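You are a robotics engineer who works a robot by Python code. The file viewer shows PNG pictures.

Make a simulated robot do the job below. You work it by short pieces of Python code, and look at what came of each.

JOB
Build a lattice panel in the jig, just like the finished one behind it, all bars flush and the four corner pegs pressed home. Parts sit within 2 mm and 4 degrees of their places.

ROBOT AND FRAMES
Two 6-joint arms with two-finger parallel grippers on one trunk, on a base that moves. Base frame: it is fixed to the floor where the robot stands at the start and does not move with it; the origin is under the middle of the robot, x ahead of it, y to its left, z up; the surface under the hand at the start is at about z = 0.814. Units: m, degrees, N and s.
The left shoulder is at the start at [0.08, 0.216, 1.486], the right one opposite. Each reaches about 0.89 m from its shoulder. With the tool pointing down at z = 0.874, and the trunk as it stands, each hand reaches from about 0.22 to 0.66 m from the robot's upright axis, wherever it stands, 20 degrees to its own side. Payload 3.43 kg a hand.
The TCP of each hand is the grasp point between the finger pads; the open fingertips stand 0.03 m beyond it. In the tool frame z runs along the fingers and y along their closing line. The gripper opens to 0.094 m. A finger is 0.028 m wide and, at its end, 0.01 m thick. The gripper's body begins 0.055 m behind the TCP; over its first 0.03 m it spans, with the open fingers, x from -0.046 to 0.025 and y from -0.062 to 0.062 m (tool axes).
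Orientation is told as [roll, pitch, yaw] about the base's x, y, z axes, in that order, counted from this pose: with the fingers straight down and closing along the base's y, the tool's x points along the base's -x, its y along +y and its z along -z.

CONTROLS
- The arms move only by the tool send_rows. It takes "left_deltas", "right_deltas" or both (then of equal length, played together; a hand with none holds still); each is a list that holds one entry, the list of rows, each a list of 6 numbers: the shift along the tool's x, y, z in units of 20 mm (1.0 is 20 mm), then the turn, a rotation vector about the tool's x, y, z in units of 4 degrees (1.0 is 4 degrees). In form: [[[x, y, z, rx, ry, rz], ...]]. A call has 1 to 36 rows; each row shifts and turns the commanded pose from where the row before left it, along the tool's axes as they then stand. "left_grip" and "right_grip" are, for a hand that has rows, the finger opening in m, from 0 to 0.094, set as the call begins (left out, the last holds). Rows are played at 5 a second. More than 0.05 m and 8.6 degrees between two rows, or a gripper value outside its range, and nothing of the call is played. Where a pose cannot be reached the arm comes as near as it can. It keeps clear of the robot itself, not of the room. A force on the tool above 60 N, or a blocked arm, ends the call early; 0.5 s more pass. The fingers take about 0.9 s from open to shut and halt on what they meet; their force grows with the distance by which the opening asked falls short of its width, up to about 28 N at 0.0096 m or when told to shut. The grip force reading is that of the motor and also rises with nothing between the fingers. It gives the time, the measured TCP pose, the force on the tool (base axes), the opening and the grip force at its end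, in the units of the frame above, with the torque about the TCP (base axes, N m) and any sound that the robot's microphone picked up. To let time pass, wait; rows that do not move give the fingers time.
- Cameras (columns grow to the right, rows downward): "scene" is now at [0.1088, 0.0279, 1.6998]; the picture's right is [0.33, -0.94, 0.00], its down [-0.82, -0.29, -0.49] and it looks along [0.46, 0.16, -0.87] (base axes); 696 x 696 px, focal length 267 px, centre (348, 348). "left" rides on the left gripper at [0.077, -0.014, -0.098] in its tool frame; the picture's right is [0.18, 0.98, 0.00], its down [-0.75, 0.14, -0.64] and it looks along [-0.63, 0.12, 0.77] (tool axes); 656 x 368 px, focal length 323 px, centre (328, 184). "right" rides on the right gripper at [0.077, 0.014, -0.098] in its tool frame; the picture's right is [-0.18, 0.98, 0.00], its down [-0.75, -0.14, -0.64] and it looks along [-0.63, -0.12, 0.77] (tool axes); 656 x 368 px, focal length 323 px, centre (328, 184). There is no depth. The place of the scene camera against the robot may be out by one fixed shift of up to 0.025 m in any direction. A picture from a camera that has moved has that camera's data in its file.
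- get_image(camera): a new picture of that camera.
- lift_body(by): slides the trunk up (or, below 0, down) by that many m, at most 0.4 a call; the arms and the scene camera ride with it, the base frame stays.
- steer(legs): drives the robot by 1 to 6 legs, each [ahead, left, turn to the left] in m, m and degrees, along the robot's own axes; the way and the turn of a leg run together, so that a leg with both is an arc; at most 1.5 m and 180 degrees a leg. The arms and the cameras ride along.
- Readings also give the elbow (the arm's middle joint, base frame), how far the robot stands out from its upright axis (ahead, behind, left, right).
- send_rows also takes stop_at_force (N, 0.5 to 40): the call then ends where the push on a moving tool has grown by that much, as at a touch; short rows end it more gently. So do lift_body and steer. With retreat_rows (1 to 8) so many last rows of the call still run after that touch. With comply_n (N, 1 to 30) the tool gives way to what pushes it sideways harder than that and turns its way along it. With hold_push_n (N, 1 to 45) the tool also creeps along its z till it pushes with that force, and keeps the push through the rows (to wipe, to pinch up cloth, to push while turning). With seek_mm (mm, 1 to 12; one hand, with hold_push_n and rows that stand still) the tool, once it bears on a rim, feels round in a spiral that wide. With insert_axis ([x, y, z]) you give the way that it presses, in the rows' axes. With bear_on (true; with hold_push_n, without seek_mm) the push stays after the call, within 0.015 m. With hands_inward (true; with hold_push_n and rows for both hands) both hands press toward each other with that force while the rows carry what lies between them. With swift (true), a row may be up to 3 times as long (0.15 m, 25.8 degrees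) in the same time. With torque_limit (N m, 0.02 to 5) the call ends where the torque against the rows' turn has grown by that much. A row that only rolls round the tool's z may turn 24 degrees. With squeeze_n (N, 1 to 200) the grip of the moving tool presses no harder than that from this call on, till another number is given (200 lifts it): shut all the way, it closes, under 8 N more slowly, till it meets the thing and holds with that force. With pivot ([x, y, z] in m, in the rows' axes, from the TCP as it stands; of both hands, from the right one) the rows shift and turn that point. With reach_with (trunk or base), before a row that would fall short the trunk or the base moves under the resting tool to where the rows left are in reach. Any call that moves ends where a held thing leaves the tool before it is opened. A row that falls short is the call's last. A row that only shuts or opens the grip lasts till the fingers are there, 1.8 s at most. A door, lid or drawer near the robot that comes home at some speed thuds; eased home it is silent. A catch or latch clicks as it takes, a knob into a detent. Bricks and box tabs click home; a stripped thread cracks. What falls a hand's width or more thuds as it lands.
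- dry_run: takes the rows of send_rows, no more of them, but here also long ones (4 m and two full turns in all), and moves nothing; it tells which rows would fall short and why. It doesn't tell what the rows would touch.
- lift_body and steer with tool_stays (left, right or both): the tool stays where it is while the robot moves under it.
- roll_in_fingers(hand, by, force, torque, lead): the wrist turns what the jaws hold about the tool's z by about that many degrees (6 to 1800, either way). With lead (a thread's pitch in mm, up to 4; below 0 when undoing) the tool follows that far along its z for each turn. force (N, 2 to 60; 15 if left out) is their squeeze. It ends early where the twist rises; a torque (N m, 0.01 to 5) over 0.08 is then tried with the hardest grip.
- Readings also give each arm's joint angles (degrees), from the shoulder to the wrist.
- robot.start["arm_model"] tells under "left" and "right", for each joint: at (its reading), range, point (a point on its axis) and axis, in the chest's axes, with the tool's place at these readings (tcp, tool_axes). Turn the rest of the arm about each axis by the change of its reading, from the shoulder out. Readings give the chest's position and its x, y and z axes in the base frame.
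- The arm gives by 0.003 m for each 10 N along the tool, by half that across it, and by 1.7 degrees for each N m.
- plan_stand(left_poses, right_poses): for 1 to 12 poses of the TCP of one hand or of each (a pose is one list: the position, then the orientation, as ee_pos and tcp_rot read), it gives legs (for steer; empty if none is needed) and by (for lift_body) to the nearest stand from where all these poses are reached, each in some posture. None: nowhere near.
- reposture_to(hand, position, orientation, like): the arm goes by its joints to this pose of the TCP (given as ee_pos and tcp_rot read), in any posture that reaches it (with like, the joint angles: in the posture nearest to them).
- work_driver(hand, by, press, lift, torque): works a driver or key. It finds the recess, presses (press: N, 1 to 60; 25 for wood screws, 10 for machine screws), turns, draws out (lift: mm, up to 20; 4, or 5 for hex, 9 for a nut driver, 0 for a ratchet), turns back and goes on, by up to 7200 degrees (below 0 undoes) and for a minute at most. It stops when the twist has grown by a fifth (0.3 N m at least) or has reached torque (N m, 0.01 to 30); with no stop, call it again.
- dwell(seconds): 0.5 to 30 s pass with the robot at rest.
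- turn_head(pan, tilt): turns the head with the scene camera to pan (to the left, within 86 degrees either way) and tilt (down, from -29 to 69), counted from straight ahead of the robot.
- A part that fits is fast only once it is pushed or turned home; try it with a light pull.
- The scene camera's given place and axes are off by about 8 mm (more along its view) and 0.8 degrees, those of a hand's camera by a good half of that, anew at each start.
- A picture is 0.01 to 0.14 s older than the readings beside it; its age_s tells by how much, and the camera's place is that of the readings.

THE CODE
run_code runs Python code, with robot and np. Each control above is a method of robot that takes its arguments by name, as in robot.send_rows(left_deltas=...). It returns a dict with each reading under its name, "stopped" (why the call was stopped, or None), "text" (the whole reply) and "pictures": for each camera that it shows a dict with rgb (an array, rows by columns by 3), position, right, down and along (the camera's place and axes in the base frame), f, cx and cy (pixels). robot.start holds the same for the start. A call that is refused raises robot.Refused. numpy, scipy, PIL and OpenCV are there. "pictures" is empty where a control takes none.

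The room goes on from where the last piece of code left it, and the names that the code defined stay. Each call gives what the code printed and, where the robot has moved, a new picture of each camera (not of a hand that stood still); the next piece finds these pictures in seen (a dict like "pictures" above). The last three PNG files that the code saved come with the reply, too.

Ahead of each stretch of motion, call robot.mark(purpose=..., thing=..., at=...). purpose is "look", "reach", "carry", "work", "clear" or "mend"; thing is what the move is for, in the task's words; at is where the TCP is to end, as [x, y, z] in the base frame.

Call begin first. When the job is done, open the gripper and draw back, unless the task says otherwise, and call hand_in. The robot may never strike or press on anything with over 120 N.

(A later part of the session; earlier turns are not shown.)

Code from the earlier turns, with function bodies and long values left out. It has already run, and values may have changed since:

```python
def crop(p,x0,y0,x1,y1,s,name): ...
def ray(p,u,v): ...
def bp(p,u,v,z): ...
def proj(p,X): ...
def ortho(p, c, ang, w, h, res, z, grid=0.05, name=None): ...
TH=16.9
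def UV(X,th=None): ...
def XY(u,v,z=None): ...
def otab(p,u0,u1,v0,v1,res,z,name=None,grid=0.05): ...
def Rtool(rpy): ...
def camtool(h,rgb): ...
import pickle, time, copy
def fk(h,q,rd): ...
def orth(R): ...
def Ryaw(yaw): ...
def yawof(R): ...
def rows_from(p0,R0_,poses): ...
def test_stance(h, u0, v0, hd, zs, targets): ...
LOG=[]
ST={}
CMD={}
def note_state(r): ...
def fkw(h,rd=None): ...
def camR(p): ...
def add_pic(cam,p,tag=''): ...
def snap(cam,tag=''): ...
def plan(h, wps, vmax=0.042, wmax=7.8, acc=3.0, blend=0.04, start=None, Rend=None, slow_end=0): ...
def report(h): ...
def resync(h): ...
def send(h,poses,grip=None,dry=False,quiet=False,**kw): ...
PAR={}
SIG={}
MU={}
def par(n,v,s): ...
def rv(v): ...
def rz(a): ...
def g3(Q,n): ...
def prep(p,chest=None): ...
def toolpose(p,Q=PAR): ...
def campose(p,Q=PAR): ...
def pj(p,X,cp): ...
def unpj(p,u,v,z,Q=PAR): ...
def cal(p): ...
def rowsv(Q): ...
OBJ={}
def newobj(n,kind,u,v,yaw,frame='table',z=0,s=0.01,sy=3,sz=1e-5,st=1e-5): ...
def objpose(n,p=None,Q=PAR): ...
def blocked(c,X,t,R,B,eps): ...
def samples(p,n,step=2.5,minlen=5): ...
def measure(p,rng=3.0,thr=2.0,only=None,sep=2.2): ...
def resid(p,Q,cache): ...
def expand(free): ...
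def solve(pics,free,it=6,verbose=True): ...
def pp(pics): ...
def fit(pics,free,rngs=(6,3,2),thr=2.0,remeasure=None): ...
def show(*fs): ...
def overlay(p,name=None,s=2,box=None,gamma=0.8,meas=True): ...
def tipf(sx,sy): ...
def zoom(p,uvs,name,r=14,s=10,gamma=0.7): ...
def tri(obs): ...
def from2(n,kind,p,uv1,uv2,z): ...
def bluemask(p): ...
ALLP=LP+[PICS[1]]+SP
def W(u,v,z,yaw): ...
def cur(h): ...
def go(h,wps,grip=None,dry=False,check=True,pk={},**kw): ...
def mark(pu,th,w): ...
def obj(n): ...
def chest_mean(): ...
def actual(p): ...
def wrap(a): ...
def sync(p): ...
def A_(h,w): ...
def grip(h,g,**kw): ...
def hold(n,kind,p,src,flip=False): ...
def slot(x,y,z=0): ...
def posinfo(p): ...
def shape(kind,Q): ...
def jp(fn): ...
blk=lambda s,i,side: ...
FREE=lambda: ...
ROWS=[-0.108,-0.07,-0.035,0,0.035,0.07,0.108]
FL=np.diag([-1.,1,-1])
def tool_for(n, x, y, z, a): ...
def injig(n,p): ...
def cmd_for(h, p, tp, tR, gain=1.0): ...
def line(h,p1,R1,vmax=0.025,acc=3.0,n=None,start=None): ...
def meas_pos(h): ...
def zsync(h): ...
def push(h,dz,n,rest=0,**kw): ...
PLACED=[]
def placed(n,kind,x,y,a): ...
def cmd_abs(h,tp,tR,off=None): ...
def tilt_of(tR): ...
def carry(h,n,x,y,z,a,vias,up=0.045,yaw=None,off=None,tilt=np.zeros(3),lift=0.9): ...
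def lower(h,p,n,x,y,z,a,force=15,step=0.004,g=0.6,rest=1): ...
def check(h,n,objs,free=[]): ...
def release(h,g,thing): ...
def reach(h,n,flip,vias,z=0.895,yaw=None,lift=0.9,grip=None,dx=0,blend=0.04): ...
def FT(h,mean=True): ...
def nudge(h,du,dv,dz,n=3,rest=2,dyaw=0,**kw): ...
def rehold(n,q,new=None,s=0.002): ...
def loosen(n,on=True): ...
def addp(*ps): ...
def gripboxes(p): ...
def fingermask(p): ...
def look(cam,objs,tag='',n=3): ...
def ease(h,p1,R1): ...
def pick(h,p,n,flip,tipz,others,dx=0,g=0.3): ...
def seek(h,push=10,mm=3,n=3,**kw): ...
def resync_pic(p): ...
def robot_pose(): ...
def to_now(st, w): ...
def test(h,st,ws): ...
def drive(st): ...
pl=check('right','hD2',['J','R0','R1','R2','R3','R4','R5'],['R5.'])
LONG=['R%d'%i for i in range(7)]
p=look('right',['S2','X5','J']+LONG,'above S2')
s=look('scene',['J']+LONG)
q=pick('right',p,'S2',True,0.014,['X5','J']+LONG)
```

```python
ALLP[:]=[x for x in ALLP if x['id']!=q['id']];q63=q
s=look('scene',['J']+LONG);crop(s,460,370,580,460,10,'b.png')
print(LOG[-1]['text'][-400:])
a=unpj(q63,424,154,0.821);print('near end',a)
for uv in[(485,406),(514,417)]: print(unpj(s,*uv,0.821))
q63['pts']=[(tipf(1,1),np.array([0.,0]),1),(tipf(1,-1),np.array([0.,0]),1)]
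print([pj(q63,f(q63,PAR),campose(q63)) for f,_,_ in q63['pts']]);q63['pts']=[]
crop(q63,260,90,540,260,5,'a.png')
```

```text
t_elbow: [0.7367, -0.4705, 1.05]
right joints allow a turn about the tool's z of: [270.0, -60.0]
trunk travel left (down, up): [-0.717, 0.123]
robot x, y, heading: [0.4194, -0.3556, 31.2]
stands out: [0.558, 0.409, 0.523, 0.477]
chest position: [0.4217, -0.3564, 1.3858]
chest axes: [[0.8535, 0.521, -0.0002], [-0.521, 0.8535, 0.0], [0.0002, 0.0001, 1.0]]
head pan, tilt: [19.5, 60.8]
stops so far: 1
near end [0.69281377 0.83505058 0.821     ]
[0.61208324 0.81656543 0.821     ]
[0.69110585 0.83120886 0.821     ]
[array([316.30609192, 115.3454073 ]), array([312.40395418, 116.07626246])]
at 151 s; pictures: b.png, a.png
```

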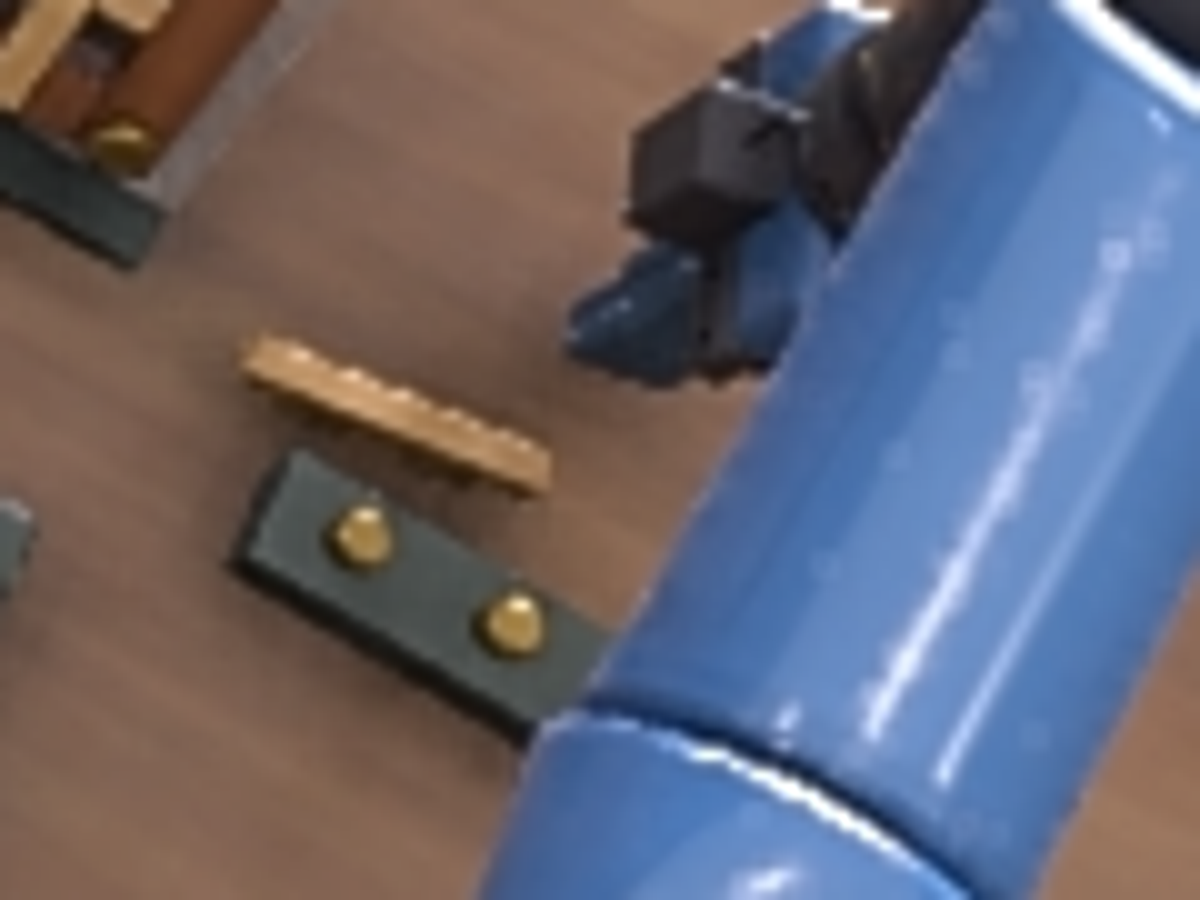

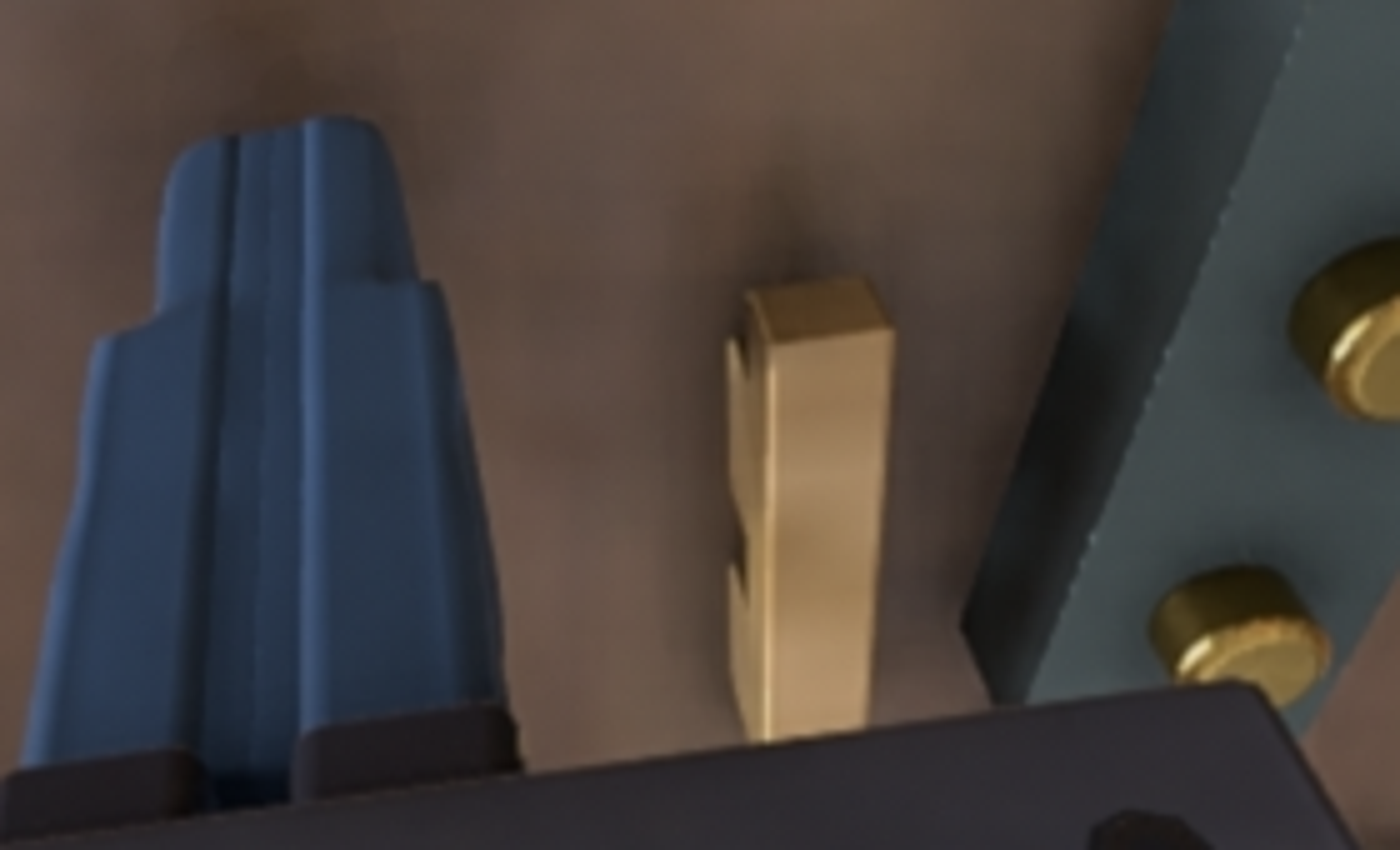

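```python
newobj('S3','short',0.6525,0.8275,10.5,s=0.005)
q63['objs']=['S3','X5','J']+LONG;q63['meas']={};s['objs']=['J','S3']+LONG
fit([s],pp([s]),rngs=(2,));fit([q63,s],['S3.'],rngs=(4,3,2));show('S3.')
overlay(q63,'b.png',s=4,box=(260,90,540,260))
t,a=obj('S3');c=cur('right')
mark('mend','short bar',(t[0],t[1],0.841))
go('right',[(c[0],c[1],0.868,c[3]),(t[0],t[1],0.868,a+90)],grip=0.023,pk=dict(blend=0.02,vmax=0.025))
p=look('right',['S3','X5','J']+LONG,'above S3');posinfo(p)
fit([p,q63],pp([p])+['S3.'],rngs=(4,2));show(*pp([p]),'S3.');addp(p)
overlay(p,'a.png')
```

```text
fit n=589 med|r|=0.38 [(64, 0.38)]
fit n=873 med|r|=0.34 [(63, 0.32), (64, 0.36)]
S3.x=650.16(0.09) S3.y=827.53(0.05) S3.a=8.86(0.13)
right t=152.8 cmd uvz [0.6502 0.8275 0.868 ] yaw 98.86 | ee-cmd [-0.3 -0.1  0.1] fk-cmd [-0.2 -1.   1.5] rot [-0.16 -0.15 -0.21] F [-0.7, -0.5, -0.4] T [-0.02, 0.0, 0.0] w 0.0234 0.0 q [14.2, 6.7, 0.0, 97.9, -0.2, -104.5, -98.4] chest [0.4217, -0.3563, 1.3858] stop: None
65 cam-cmd [-0.6 -0.3  2.7] ee-cmd [-0.3 -0.1  0.1] fk-cmd [-0.2 -1.   1.5] rot [-0.13 -0.19 -0.05] 0.038
fit n=847 med|r|=0.28 [(65, 0.26), (63, 0.31)]
p65.tx=-0.75(0.10) p65.rx=0.03(0.03) p65.ty=-0.47(0.07) p65.ry=-0.01(0.03) p65.tz=0.19(0.13) p65.rz=-0.04(0.02)
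S3.x=649.96(0.08) S3.y=827.52(0.05) S3.a=8.71(0.09)
at 153 s; pictures: scene, right, b.png, a.png
```

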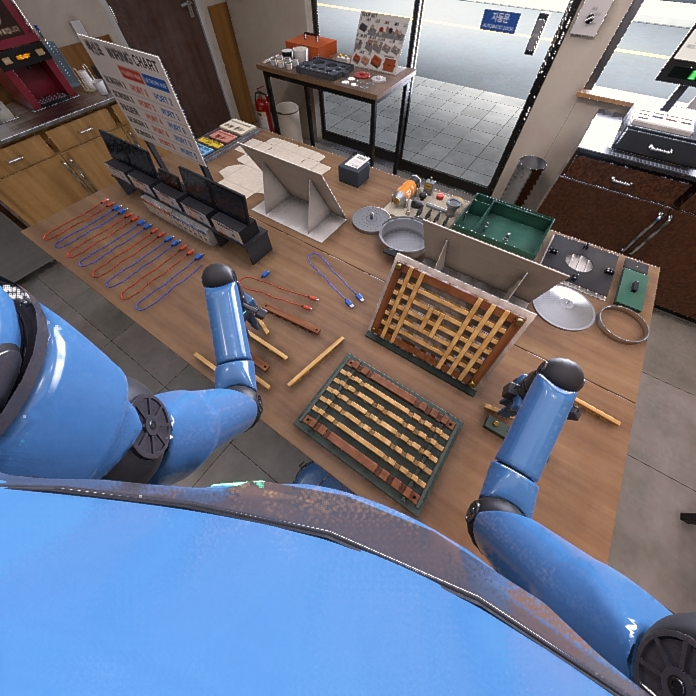

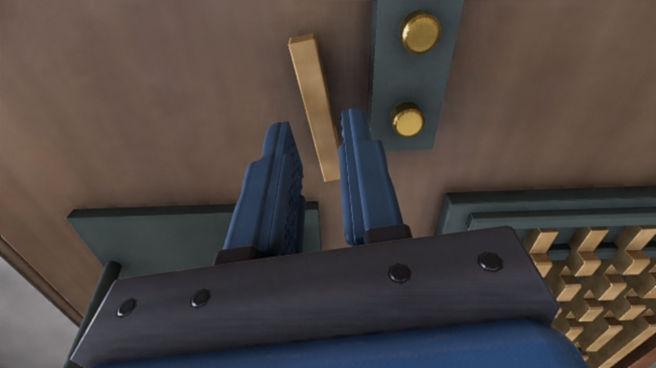

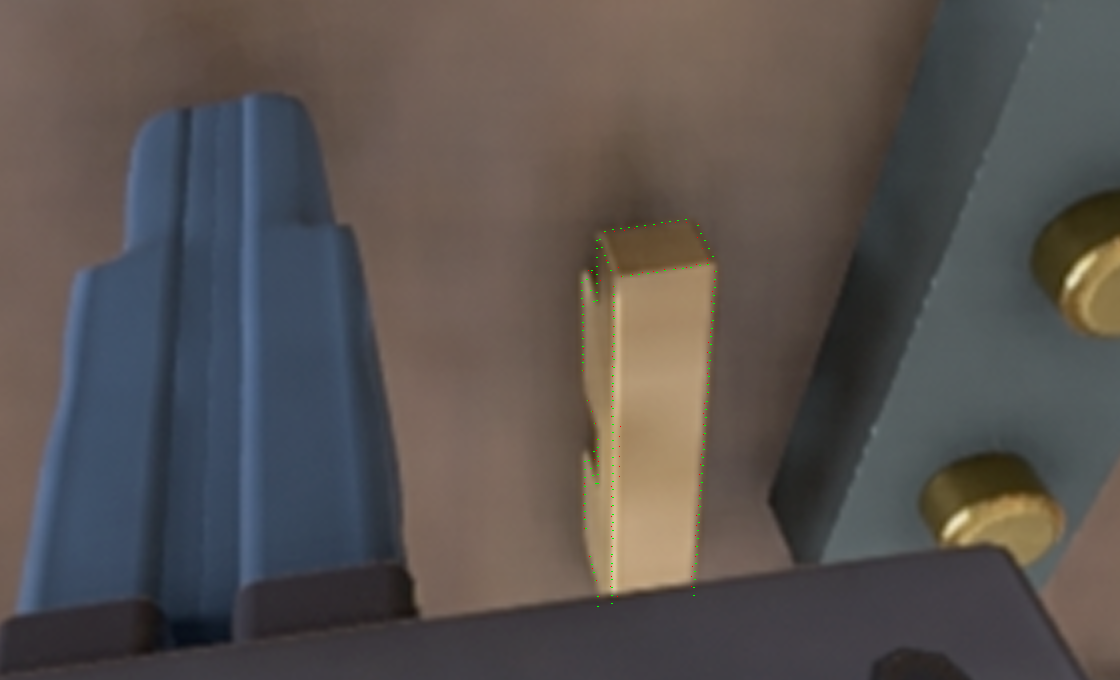

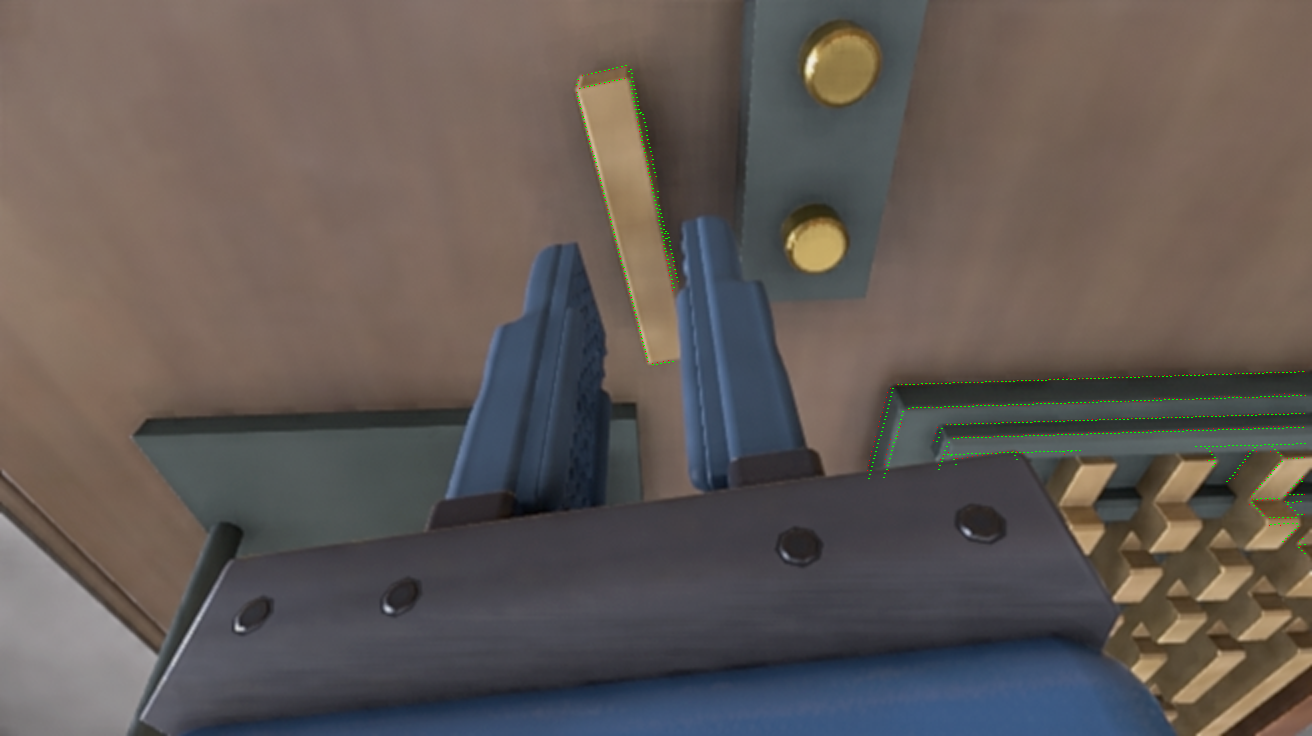

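```python
def pick(h,p,n,flip,tipz,others,dx=0,g=0.3,sq=200):
    t,R=objpose(n);a=obj(n)[1]+(180 if flip else 0)
    tp=t+R@np.array([dx,0,0]);tp[2]=t[2]+tipz+0.03;tR=rz(np.radians(a))@FL
    c,Rc=cmd_for(h,p,tp,tR);w=cmd_abs(h,tp,tR);c2,y2=W(*w)
    c=g*c+(1-g)*c2;c[2]=c2[2];y=y2+g*wrap(yawof(Rc)-y2)
    send(h,ease(h,c,Ryaw(y)))
    q0=look(h,[n]+others,'open on '+n);fit([q0],pp([q0]),rngs=(3,2));addp(q0)
    tp_,tR_=toolpose(q0);print('bar in tool before closing',np.round((tR_@FL).T@(objpose(n)[0]-tp_)*1e3,2))
    grip(h,0.0,squeeze_n=sq)
    q=look(h,[n]+others,'grip '+n);posinfo(q)
    for k in 'xyz': PAR['p%d.t%s'%(q['id'],k)]=0
    fitp=[o for o in others];q['objs']=fitp
    if fitp: fit([q],pp([q]),rngs=(3,2))
    q['objs']=[n]+others
    hold('h'+n,OBJ[n]['kind'],q,n)
    fit([q],pp([q])+['h'+n+'.'],rngs=(4,2));show(*pp([q]),'h'+n+'.')
    return q
q=pick('right',p,'S3',True,0.010,['X5','J']+LONG,sq=7)
overlay(q,'a.png',s=4,box=(220,0,460,260))
```

```text
right t=154.0 cmd uvz [0.65   0.8277 0.8409] yaw 98.74 | ee-cmd [ 0.5 -1.1 -0. ] fk-cmd [ 0.3 -0.8 -0.1] rot [-0.07 -0.12  0.04] F [-0.4, 0.0, 0.0] T [0.01, 0.0, -0.01] w 0.0234 0.1 q [14.2, 6.4, 0.0, 93.1, -0.1, -99.4, -98.5] chest [0.4217, -0.3564, 1.3858] stop: None
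fit n=272 med|r|=0.14 [(66, 0.14)]
bar in tool before closing [  0.65   0.18 -39.85]
right t=155.4 cmd uvz [0.65   0.8277 0.8409] yaw 98.74 | ee-cmd [ 0.7 -0.7  1.1] fk-cmd [ 0.7 -0.6  1.2] rot [-0.07 -0.12  0.04] F [0.3, 0.1, -0.4] T [0.0, -0.01, -0.01] w 0.0113 11.4 q [14.2, 6.5, 0.0, 93.2, -0.1, -99.6, -98.5] chest [0.4216, -0.3564, 1.3858] stop: None
67 cam-cmd [-0.8 -1.1  1.4] ee-cmd [ 0.7 -0.7  1.1] fk-cmd [ 0.7 -0.6  1.2] rot [-0.06 -0.1  -0.04] 0.029
fit n=139 med|r|=0.18 [(67, 0.18)]
held hS3 [  0.99   0.84 -40.68] -179.99 [-0.08  0.1   0.  ]
fit n=227 med|r|=0.15 [(67, 0.15)]
p67.tx=-0.06(0.24) p67.rx=0.02(0.03) p67.ty=0.23(0.28) p67.ry=-0.01(0.03) p67.tz=-0.52(0.21) p67.rz=-0.00(0.03)
hS3.x=0.75(0.15) hS3.y=-0.14(0.08) hS3.z=-40.67(0.35) hS3.a=179.96(0.11) hS3.b=0.20(0.18) hS3.c=-0.01(0.09)
at 155 s; pictures: scene, right, a.png
```

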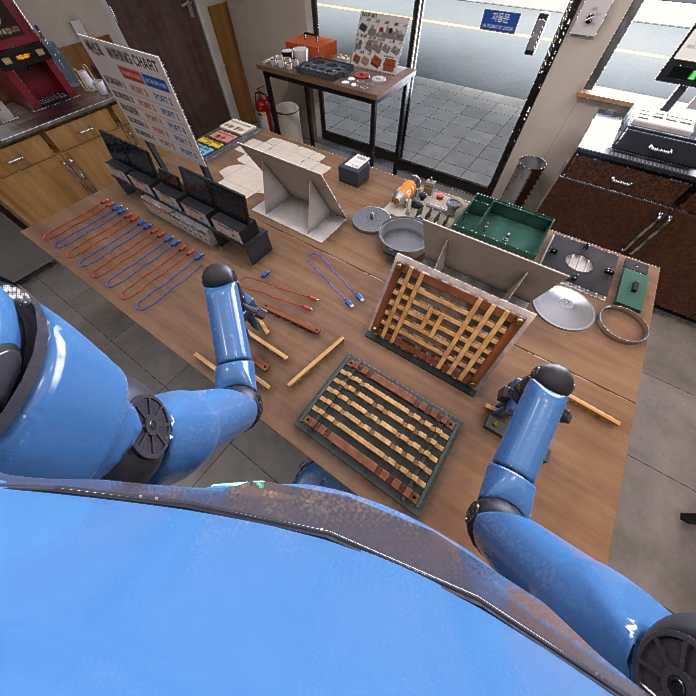

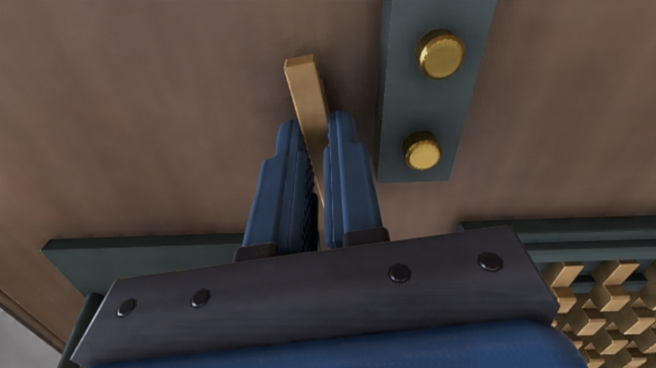

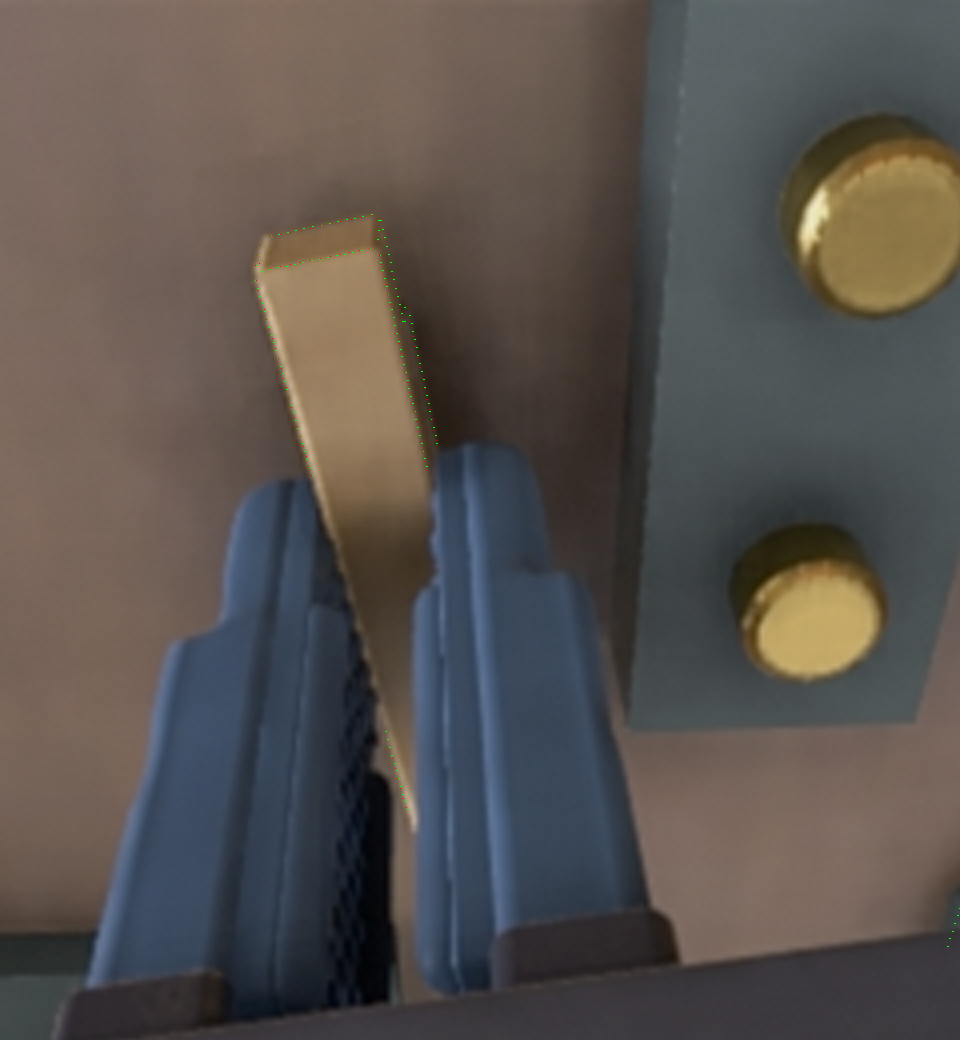

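```python
addp(q)
PAR['hS3.b']=0.001
carry('right','hS3',0.0,0.0008,0.025,90,[(0.58,0.70,0.90,135)],yaw=180,off=np.array([0,0,0,0]),up=0.03,lift=0.895)
print(ST['right_gripper_width'])
pl=look('right',['hS3','J']+LONG,'S low');posinfo(pl)
n2=rehold('hS3',pl,s=0.0005);SIG[n2+'.c']=np.radians(3)
fit([pl],pp([pl])+[n2+'.','R5.','R6.'],rngs=(3,2));show(*pp([pl]),'hS3.',n2+'.','R5.','R6.');injig(n2,pl);addp(pl)
overlay(pl,'a.png');overlay(pl,'b.png',s=6,box=(240,20,400,200))
```

```text
right t=158.8 cmd uvz [0.3777 0.6067 0.8795] yaw -180.59 | ee-cmd [0.6 0.3 0.5] fk-cmd [ 1.8 -0.3  0.9] rot [-0.02  0.05 -0.32] F [0.2, 0.4, -0.6] T [0.04, -0.02, 0.01] w 0.0112 10.9 q [-42.6, -3.8, 0.0, 111.9, 0.0, -108.1, -122.0] chest [0.4217, -0.3564, 1.3858] stop: None
0.0112
68 cam-cmd [ 1.4 -0.9  2.4] ee-cmd [0.6 0.3 0.5] fk-cmd [ 1.8 -0.3  0.9] rot [-0.15  0.18 -0.32] 0.049
fit n=3979 med|r|=0.23 [(68, 0.23)]
p68.tx=0.10(0.02) p68.rx=-0.09(0.01) p68.ty=-0.33(0.02) p68.ry=0.08(0.01) p68.tz=-1.06(0.02) p68.rz=0.03(0.01)
hS3.x=0.75(0.15) hS3.y=-0.14(0.08) hS3.z=-40.67(0.35) hS3.a=179.96(0.11) hS3.b=0.06(0.18) hS3.c=-0.01(0.09)
hS3_68.x=0.93(0.22) hS3_68.y=-0.04(0.10) hS3_68.z=-41.02(0.44) hS3_68.a=180.04(0.16) hS3_68.b=0.50(0.41) hS3_68.c=-0.29(0.30)
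R5.x=-0.28(0.05) R5.y=70.29(0.10) R5.a=0.02(0.06)
R6.x=0.10(0.60) R6.y=108.40(0.60) R6.a=0.00(0.15)
hS3_68 in jig: x,y,z mm [ 0.8   1.55 24.62] yaw 89.78 roll -0.30 pitch 0.74
at 159 s; pictures: scene, right, a.png, b.png
```

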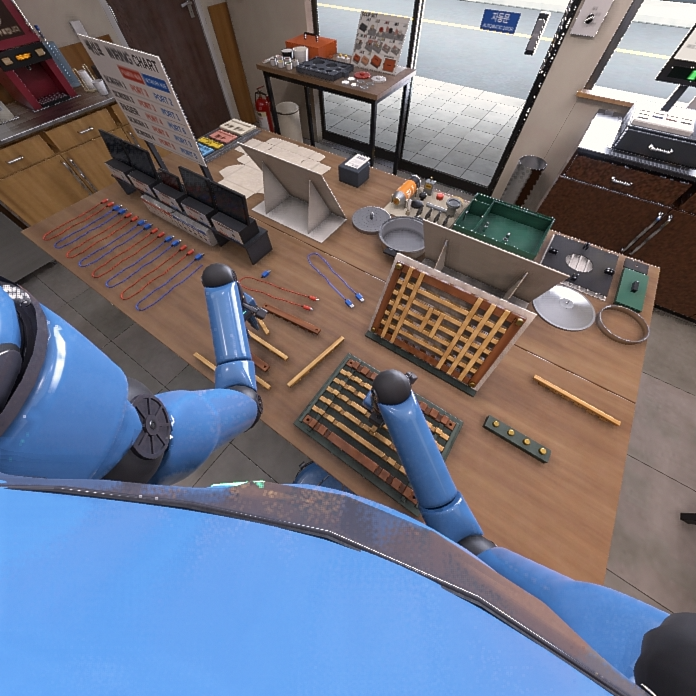

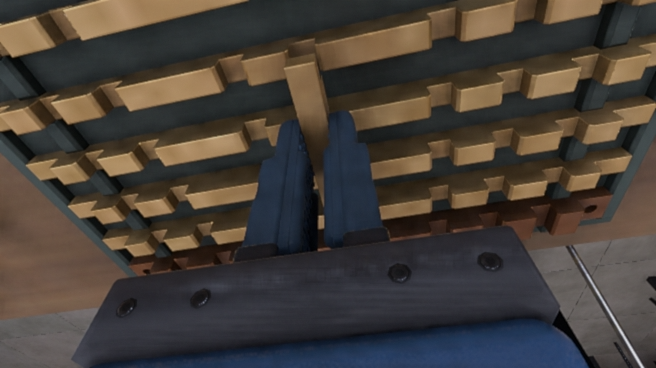

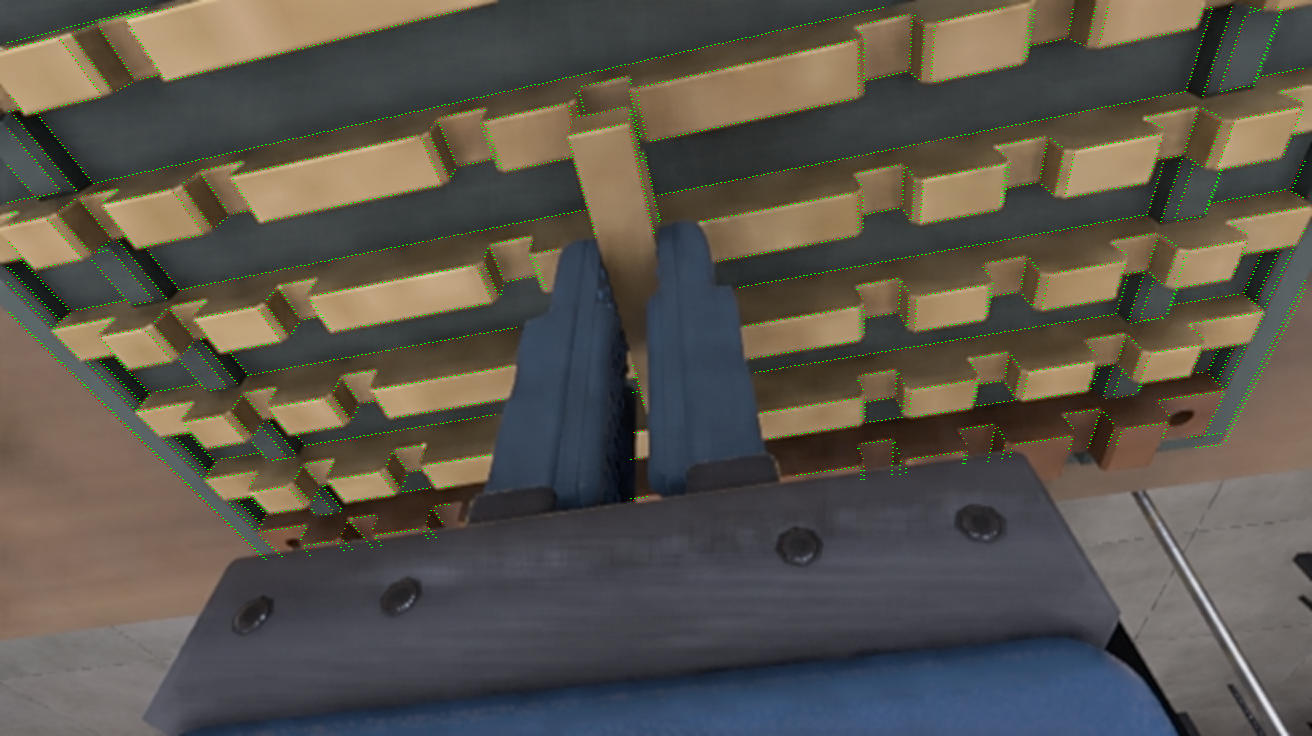

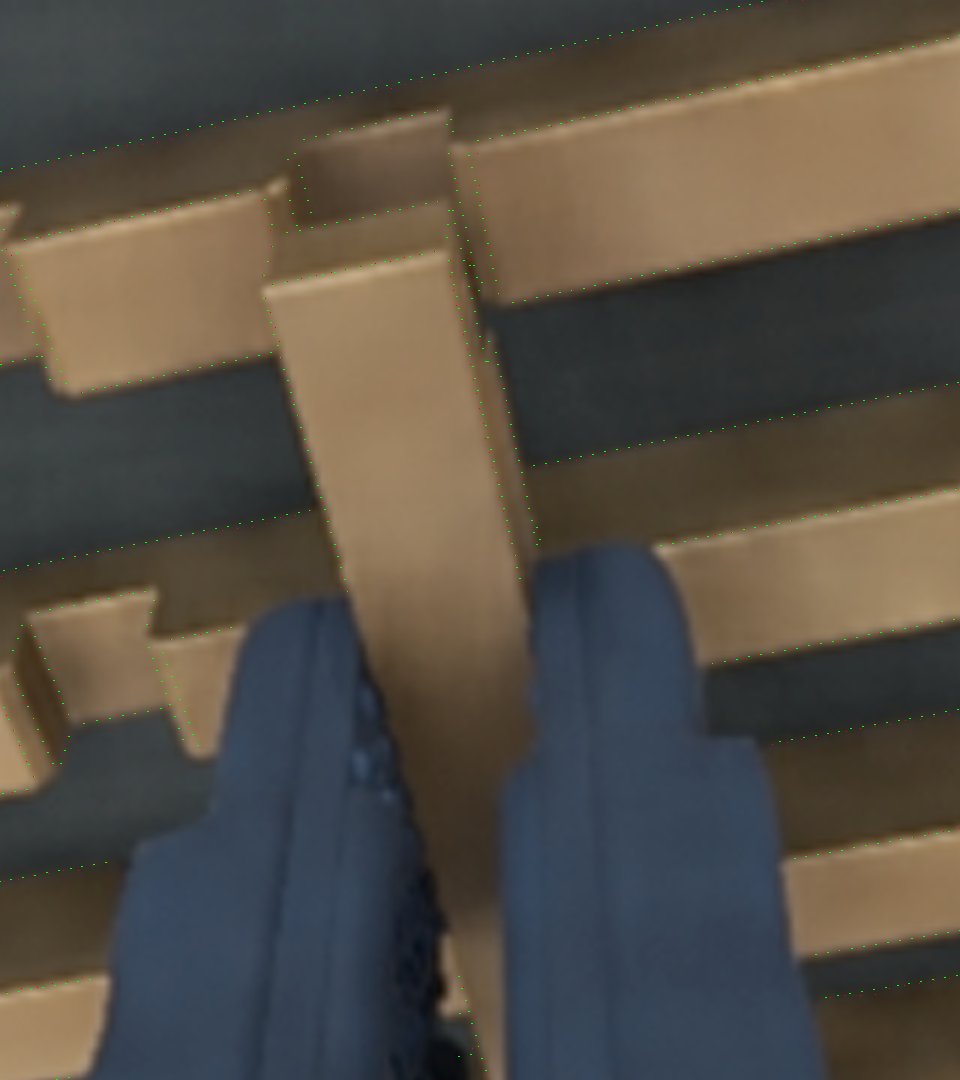

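```python
t0=time.time()
fit(ALLP,FREE(),rngs=(2,),remeasure=[pl]);print(time.time()-t0)
show('right.','J.',['w','cl','ch'],*[n+'.' for n in LONG],*pp([pl]));injig(n2,pl)
PAR[n2+'.b']=0.002
r=lower('right',pl,n2,0.0,0.0008,0.009,90,g=0.7,force=6,step=0.003)
print(FT('right'))
q=look('right',[n2,'J']+LONG,'S in');posinfo(q)
n3=rehold(n2,q,s=0.001);SIG[n3+'.c']=np.radians(3)
fit([q],pp([q])+[n3+'.'],rngs=(3,2));show(*pp([q]),n3+'.');injig(n3,q);print('tips at',toolpose(q)[0][2]-0.03-objpose('J')[0][2])
overlay(q,'b.png',s=6,box=(240,20,400,200))
```

```text
fit n=32968 med|r|=0.20 [(50, 0.14), (52, 0.24), (53, 0.16), (54, 0.15), (57, 0.15), (58, 0.42), (59, 0.16), (61, 0.21), (65, 0.23), (66, 0.14), (67, 0.14), (68, 0.19)]
16.481229305267334
right.tx=5.01(0.12) right.rx=-0.04(0.02) right.ty=3.85(0.09) right.ry=0.21(0.02) right.tz=-5.61(0.20) right.rz=0.99(0.02)
J.x=377.73(0.11) J.y=605.47(0.10) J.z=1.16(0.11) J.a=-0.57(0.02)
w=12.21(0.01) cl=0.29(0.02) ch=1.54(0.01)
R0.x=0.33(0.05) R0.y=-107.92(0.05) R0.a=-0.04(0.02)
R1.x=0.36(0.04) R1.y=-70.01(0.04) R1.a=-0.03(0.02)
R2.x=0.09(0.03) R2.y=-34.40(0.04) R2.a=-0.02(0.02)
R3.x=-0.42(0.03) R3.y=0.64(0.04) R3.a=-0.04(0.02)
R4.x=-0.11(0.04) R4.y=35.62(0.04) R4.a=-0.02(0.02)
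R5.x=-0.42(0.06) R5.y=70.12(0.06) R5.a=0.01(0.03)
R6.x=0.64(0.54) R6.y=108.28(0.42) R6.a=-0.03(0.13)
p68.tx=-0.09(0.13) p68.rx=-0.02(0.02) p68.ty=-0.14(0.16) p68.ry=-0.01(0.02) p68.tz=-0.66(0.12) p68.rz=0.03(0.02)
hS3_68 in jig: x,y,z mm [ 0.57  1.41 24.51] yaw 89.73 roll -0.35 pitch 0.66
right t=160.4 cmd uvz [0.3774 0.6061 0.864 ] yaw -180.40 | ee-cmd [1.2 0.3 1. ] fk-cmd [ 0.9 -0.3  1. ] rot [-0.22  0.34  0.02] F [1.1, -0.1, 0.7] T [0.02, -0.01, -0.01] w 0.0112 11.4 q [-42.8, -4.2, 0.0, 109.5, 0.1, -105.4, -122.3] chest [0.4216, -0.3564, 1.3858] stop: None
(array([0.41545377, 1.02342472, 0.7       ]), array([ 0.01538218,  0.01622925, -0.01      ]))
69 cam-cmd [ 1.1 -0.9  0.1] ee-cmd [1.2 0.3 1. ] fk-cmd [ 0.9 -0.3  1. ] rot [-0.2   0.42 -0.  ] 0.043
fit n=3856 med|r|=0.18 [(69, 0.18)]
p69.tx=-0.57(0.02) p69.rx=0.05(0.01) p69.ty=0.27(0.01) p69.ry=-0.06(0.01) p69.tz=0.01(0.01) p69.rz=-0.03(0.01)
hS3_68_69.x=1.11(0.28) hS3_68_69.y=-0.00(0.11) hS3_68_69.z=-41.19(0.71) hS3_68_69.a=180.13(0.16) hS3_68_69.b=0.45(0.45) hS3_68_69.c=-0.13(0.32)
hS3_68_69 in jig: x,y,z mm [-0.42  0.84  9.24] yaw 90.28 roll -0.19 pitch 0.61
tips at 0.02042646799229919
at 160 s; pictures: scene, right, b.png
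```

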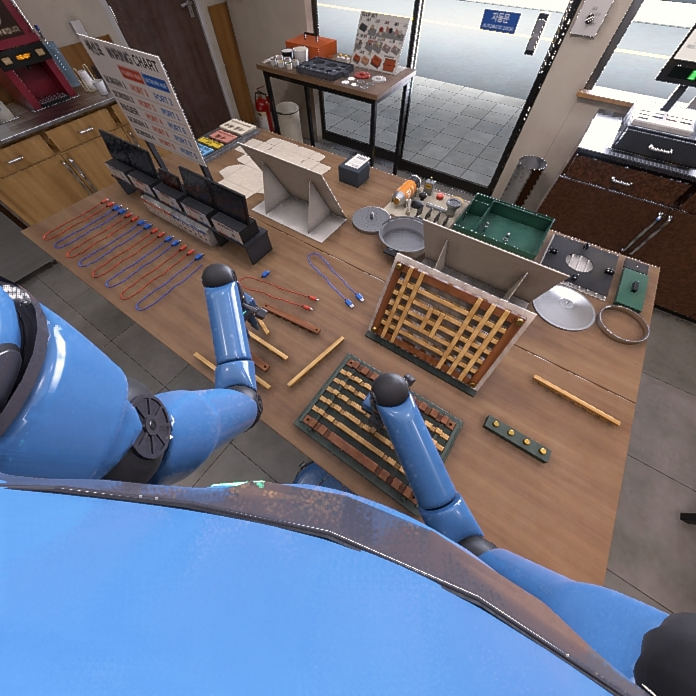

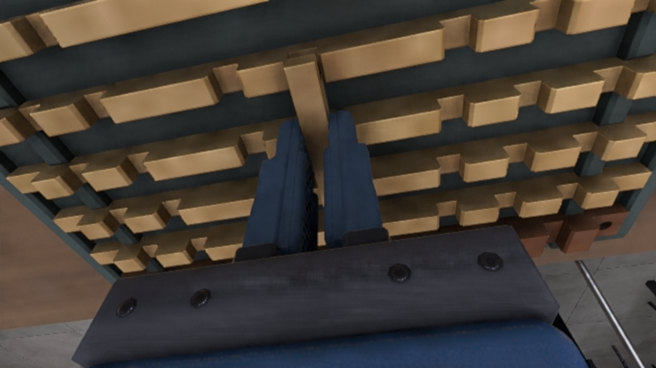

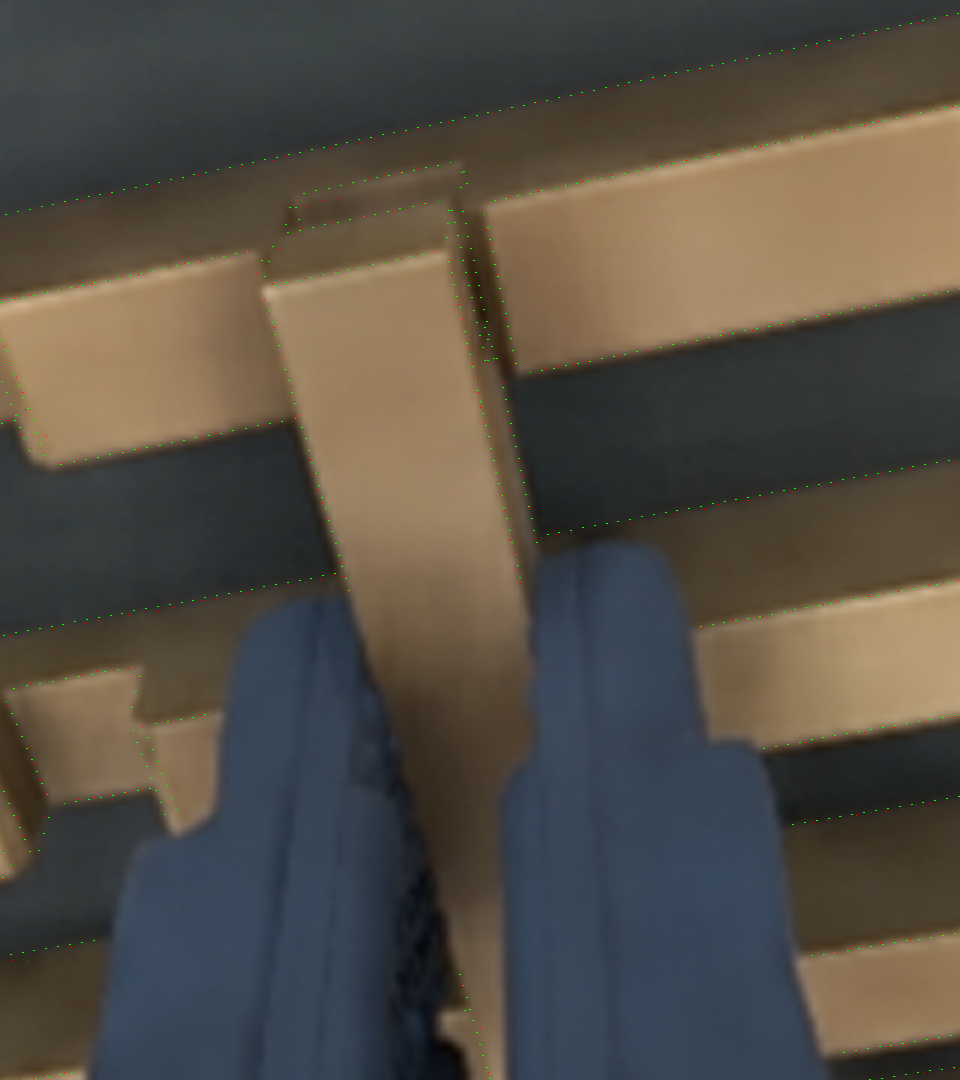

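```python
release('right',0.024,'short bar');report('right')
def measure_placed(h,n,kind,x,y,a,zs=(0,0.003,0.006,0.009),objs=None,pic=None):
    if n not in OBJ: placed(n,kind,x,y,a)
    loosen(n);SIG[n+'.x']=SIG[n+'.y']=0.0005;SIG[n+'.c']=np.radians(1)
    q=pic or look(h,[o for o in ['J']+PLACED if o!=n],n+' state');q['objs']=[o for o in q['objs'] if o!=n]
    fit([q],pp([q]),rngs=(3,2));q['objs']=q['objs']+[n];best=None
    for z in zs:
        for k,v in zip('xyzabc',(x,y,z,np.radians(a),0,0)): PAR[n+'.'+k]=v
        MU[n+'.z']=z
        for g in(3,2):
            measure(q,g,only=[n]);solve([q],[n+'.'],it=3,verbose=False)
        measure(q,2,only=[n]);m=q['meas'].get(n)
        if m is None: continue
        e=resid(q,PAR,{});sc=float(np.sum(m[4]*np.exp(-(e[:len(m[4])]/np.maximum(m[4],1e-3)/1.5)**2)))
        print(' start z=%.0f -> z=%.2f x=%.2f y=%.2f b=%.2f score %.1f'%(z*1e3,PAR[n+'.z']*1e3,PAR[n+'.x']*1e3,PAR[n+'.y']*1e3,np.degrees(PAR[n+'.b']),sc))
        if best is None or sc>best[0]: best=(sc,{k:PAR[n+'.'+k] for k in 'xyzabc'})
    for k,v in best[1].items(): PAR[n+'.'+k]=v
    MU[n+'.z']=0;measure(q,2);show(n+'.');return q
q=measure_placed('right','C3','short',-0.0002,0.0007,90)
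overlay(q,'b.png',s=6,box=(240,20,400,200))
```

```text
right t=161.2 cmd uvz [0.3774 0.6061 0.864 ] yaw -180.40 | ee-cmd [0.7 0.4 0. ] fk-cmd [ 1.1 -0.1  0.9] rot [ 0.11  0.04 -0.03] F [0.1, -0.8, -0.5] T [0.0, 0.01, -0.01] w 0.0243 0.0 q [-42.9, -4.4, 0.0, 109.7, -0.1, -105.0, -122.2] chest [0.4216, -0.3563, 1.3858] stop: None
fit n=3762 med|r|=0.23 [(70, 0.23)]
 start z=0 -> z=-0.30 x=-0.07 y=0.49 b=0.35 score 50.8
 start z=3 -> z=-0.20 x=-0.03 y=0.55 b=0.30 score 50.3
 start z=6 -> z=3.17 x=0.24 y=-0.03 b=1.46 score 46.8
 start z=9 -> z=10.18 x=-0.01 y=1.19 b=-0.89 score 20.6
C3.x=-0.07(0.33) C3.y=0.49(0.40) C3.z=-0.30(1.43) C3.a=90.08(0.13) C3.b=0.35(0.83) C3.c=0.02(0.82)
at 161 s; pictures: scene, right, b.png
```

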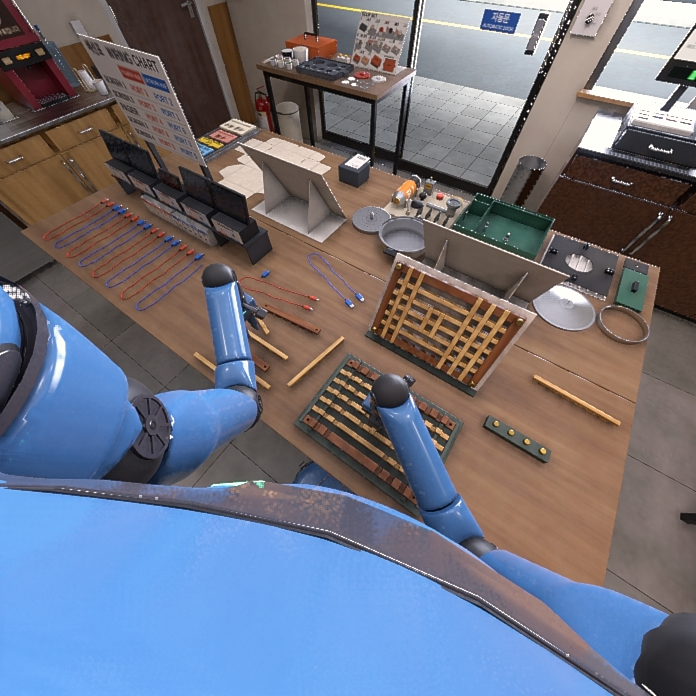

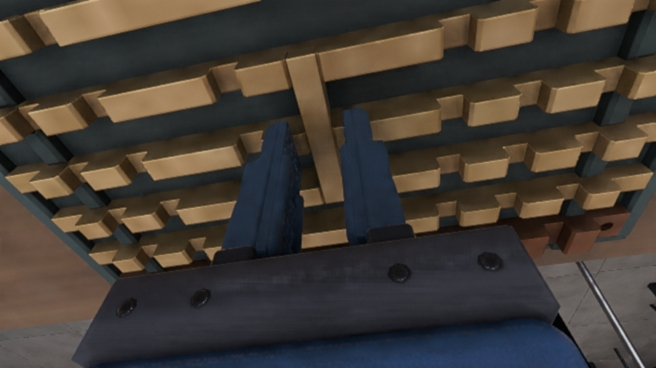

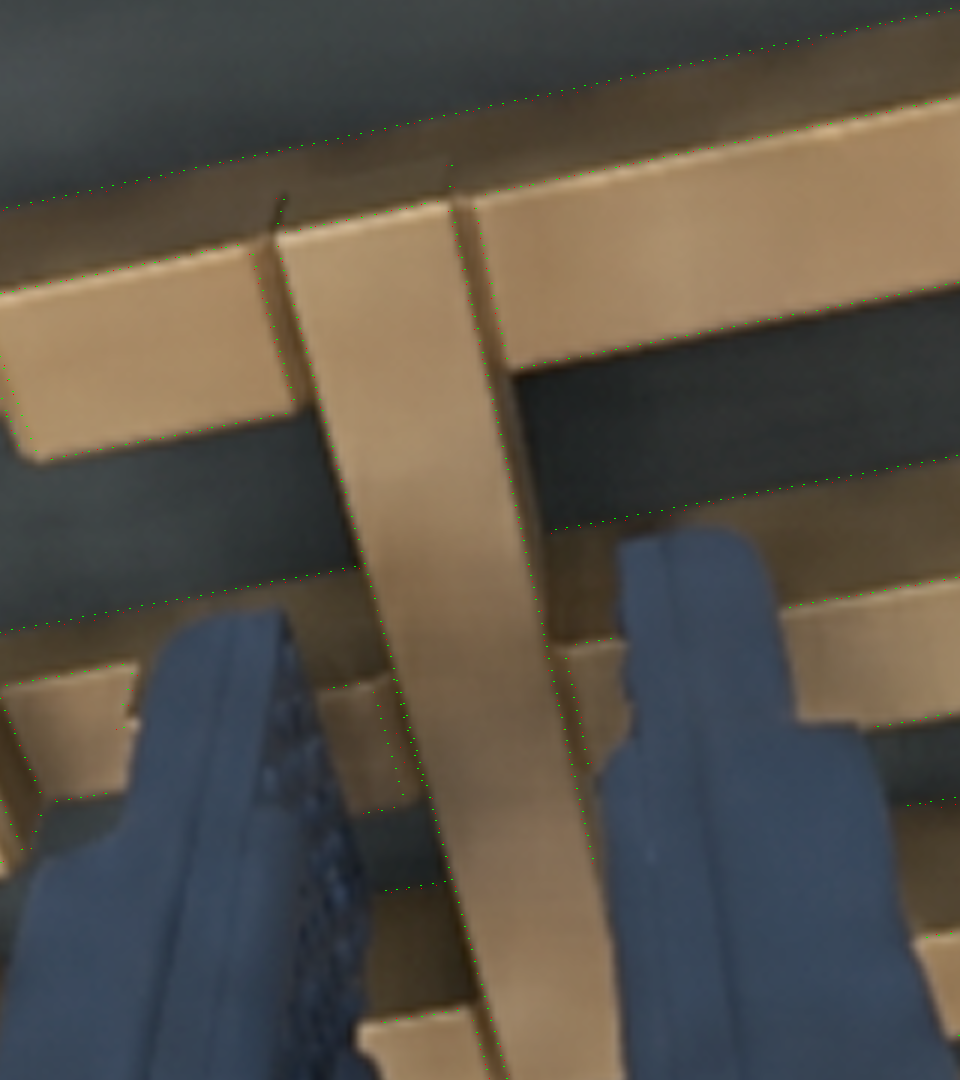

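```python
loosen('C3',False);addp(q)
def shoulder(h):
    ch,hb=robot_pose();return ch+rz(np.radians(hb))@[0.08,0.216 if h=='left' else -0.216,0]
def yawc(h,p,R):
    d=p-shoulder(h);az=TH+wrap(np.degrees(np.arctan2(d[1],d[0]))-TH);return az+wrap(yawof(R)-az)
def cur(h):
    p,R=CMD[h];return np.array([*UV(p),p[2],yawc(h,p,R)-TH])
def go(h,wps,grip=None,dry=False,pk={},**kw):
    ws=[W(*w) for w in wps];ws[0]=(*ws[0],yawc(h,*CMD[h]))
    ps=plan(h,ws,**pk)
    r=robot.dry_run(**{h+'_deltas':[rows_from(*CMD[h],ps)]})
    if dry or 'every row' not in r['text']:
        print(len(ps),'rows',r['text'][:500])
        if not dry: raise RuntimeError('short')
        return
    return send(h,ps,grip=grip,**kw)
print(cur('right'))
reach('right','X5',True,[(0.72,0.75,0.9,120)],yaw=90,blend=0.1,lift=0.895)
p=look('right',['X5'],'above X5');posinfo(p)
fit([p]+[x for x in ALLP if 'X5' in x['meas'] and x['cam']=='right'],pp([p])+['X5.'],rngs=(4,2),remeasure=[p]);show(*pp([p]),'X5.');addp(p)
overlay(p,'b.png')
assert max(abs(PAR['p%d.t%s'%(p['id'],a)]) for a in 'xyz')<0.002
q=pick('right',p,'X5',True,0.0103,[],sq=7)
overlay(q,'a.png',s=4,box=(220,0,460,260))
```

```text
[  0.37738993   0.60613345   0.86397536 179.60195141]
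right t=165.6 cmd uvz [0.8201 0.9867 0.895 ] yaw 86.27 | ee-cmd [ 0.5 -0.9 -0.9] fk-cmd [ 0.7 -0.2  0.2] rot [-0.    0.    0.03] F [-0.1, 0.6, 0.8] T [-0.02, 0.02, -0.04] w 0.0243 0.1 q [31.3, 40.5, 0.0, 50.0, 0.0, -90.5, -103.1] chest [0.4215, -0.3563, 1.3858] stop: None
71 cam-cmd [-0.9  0.8 -0.3] ee-cmd [ 0.5 -0.9 -0.9] fk-cmd [ 0.7 -0.2  0.2] rot [ 0.09  0.08 -0.04] 0.04
fit n=2041 med|r|=0.16 [(71, 0.05), (45, 0.17), (61, 0.21)]
p71.tx=-0.01(0.40) p71.rx=-0.00(0.03) p71.ty=-0.18(0.10) p71.ry=-0.00(0.03) p71.tz=0.02(0.39) p71.rz=0.00(0.03)
X5.x=820.06(0.06) X5.y=986.75(0.04) X5.a=-3.73(0.03)
right t=167.2 cmd uvz [0.82   0.9867 0.8414] yaw 86.28 | ee-cmd [-0.6 -2.3 -0.2] fk-cmd [ 0.4 -2.4  0.1] rot [ 0.    0.01 -0.09] F [0.1, -0.3, 0.3] T [0.0, -0.01, 0.02] w 0.0243 0.1 q [31.5, 44.1, 0.0, 33.4, 0.0, -77.5, -103.2] chest [0.4218, -0.3564, 1.3858] stop: None
fit n=198 med|r|=0.07 [(72, 0.07)]
bar in tool before closing [  1.92  -0.35 -40.43]
right t=168.6 cmd uvz [0.82   0.9867 0.8414] yaw 86.28 | ee-cmd [ 0.5 -2.3  1. ] fk-cmd [ 0.2 -2.4  0.2] rot [0.   0.09 0.01] F [0.3, 0.4, 1.8] T [-0.03, 0.0, 0.01] w 0.0116 9.0 q [31.5, 44.3, 0.0, 33.0, 0.0, -77.4, -103.3] chest [0.4214, -0.3564, 1.3858] stop: None
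73 cam-cmd [ 0.4 -1.5  0.3] ee-cmd [ 0.5 -2.3  1. ] fk-cmd [ 0.2 -2.4  0.2] rot [0.05 0.13 0.05] 0.045
held hX5 [  2.07  -0.22 -40.75] 179.93 [ 0.12 -0.08  0.  ]
fit n=139 med|r|=0.11 [(73, 0.11)]
p73.tx=-0.00(0.40) p73.rx=-0.00(0.03) p73.ty=0.00(0.40) p73.ry=0.00(0.03) p73.tz=0.00(0.40) p73.rz=-0.00(0.03)
hX5.x=1.64(0.50) hX5.y=-0.11(0.08) hX5.z=-40.91(0.35) hX5.a=180.00(0.09) hX5.b=-0.03(0.19) hX5.c=-0.01(0.09)
at 169 s; pictures: scene, right, b.png, a.png
```

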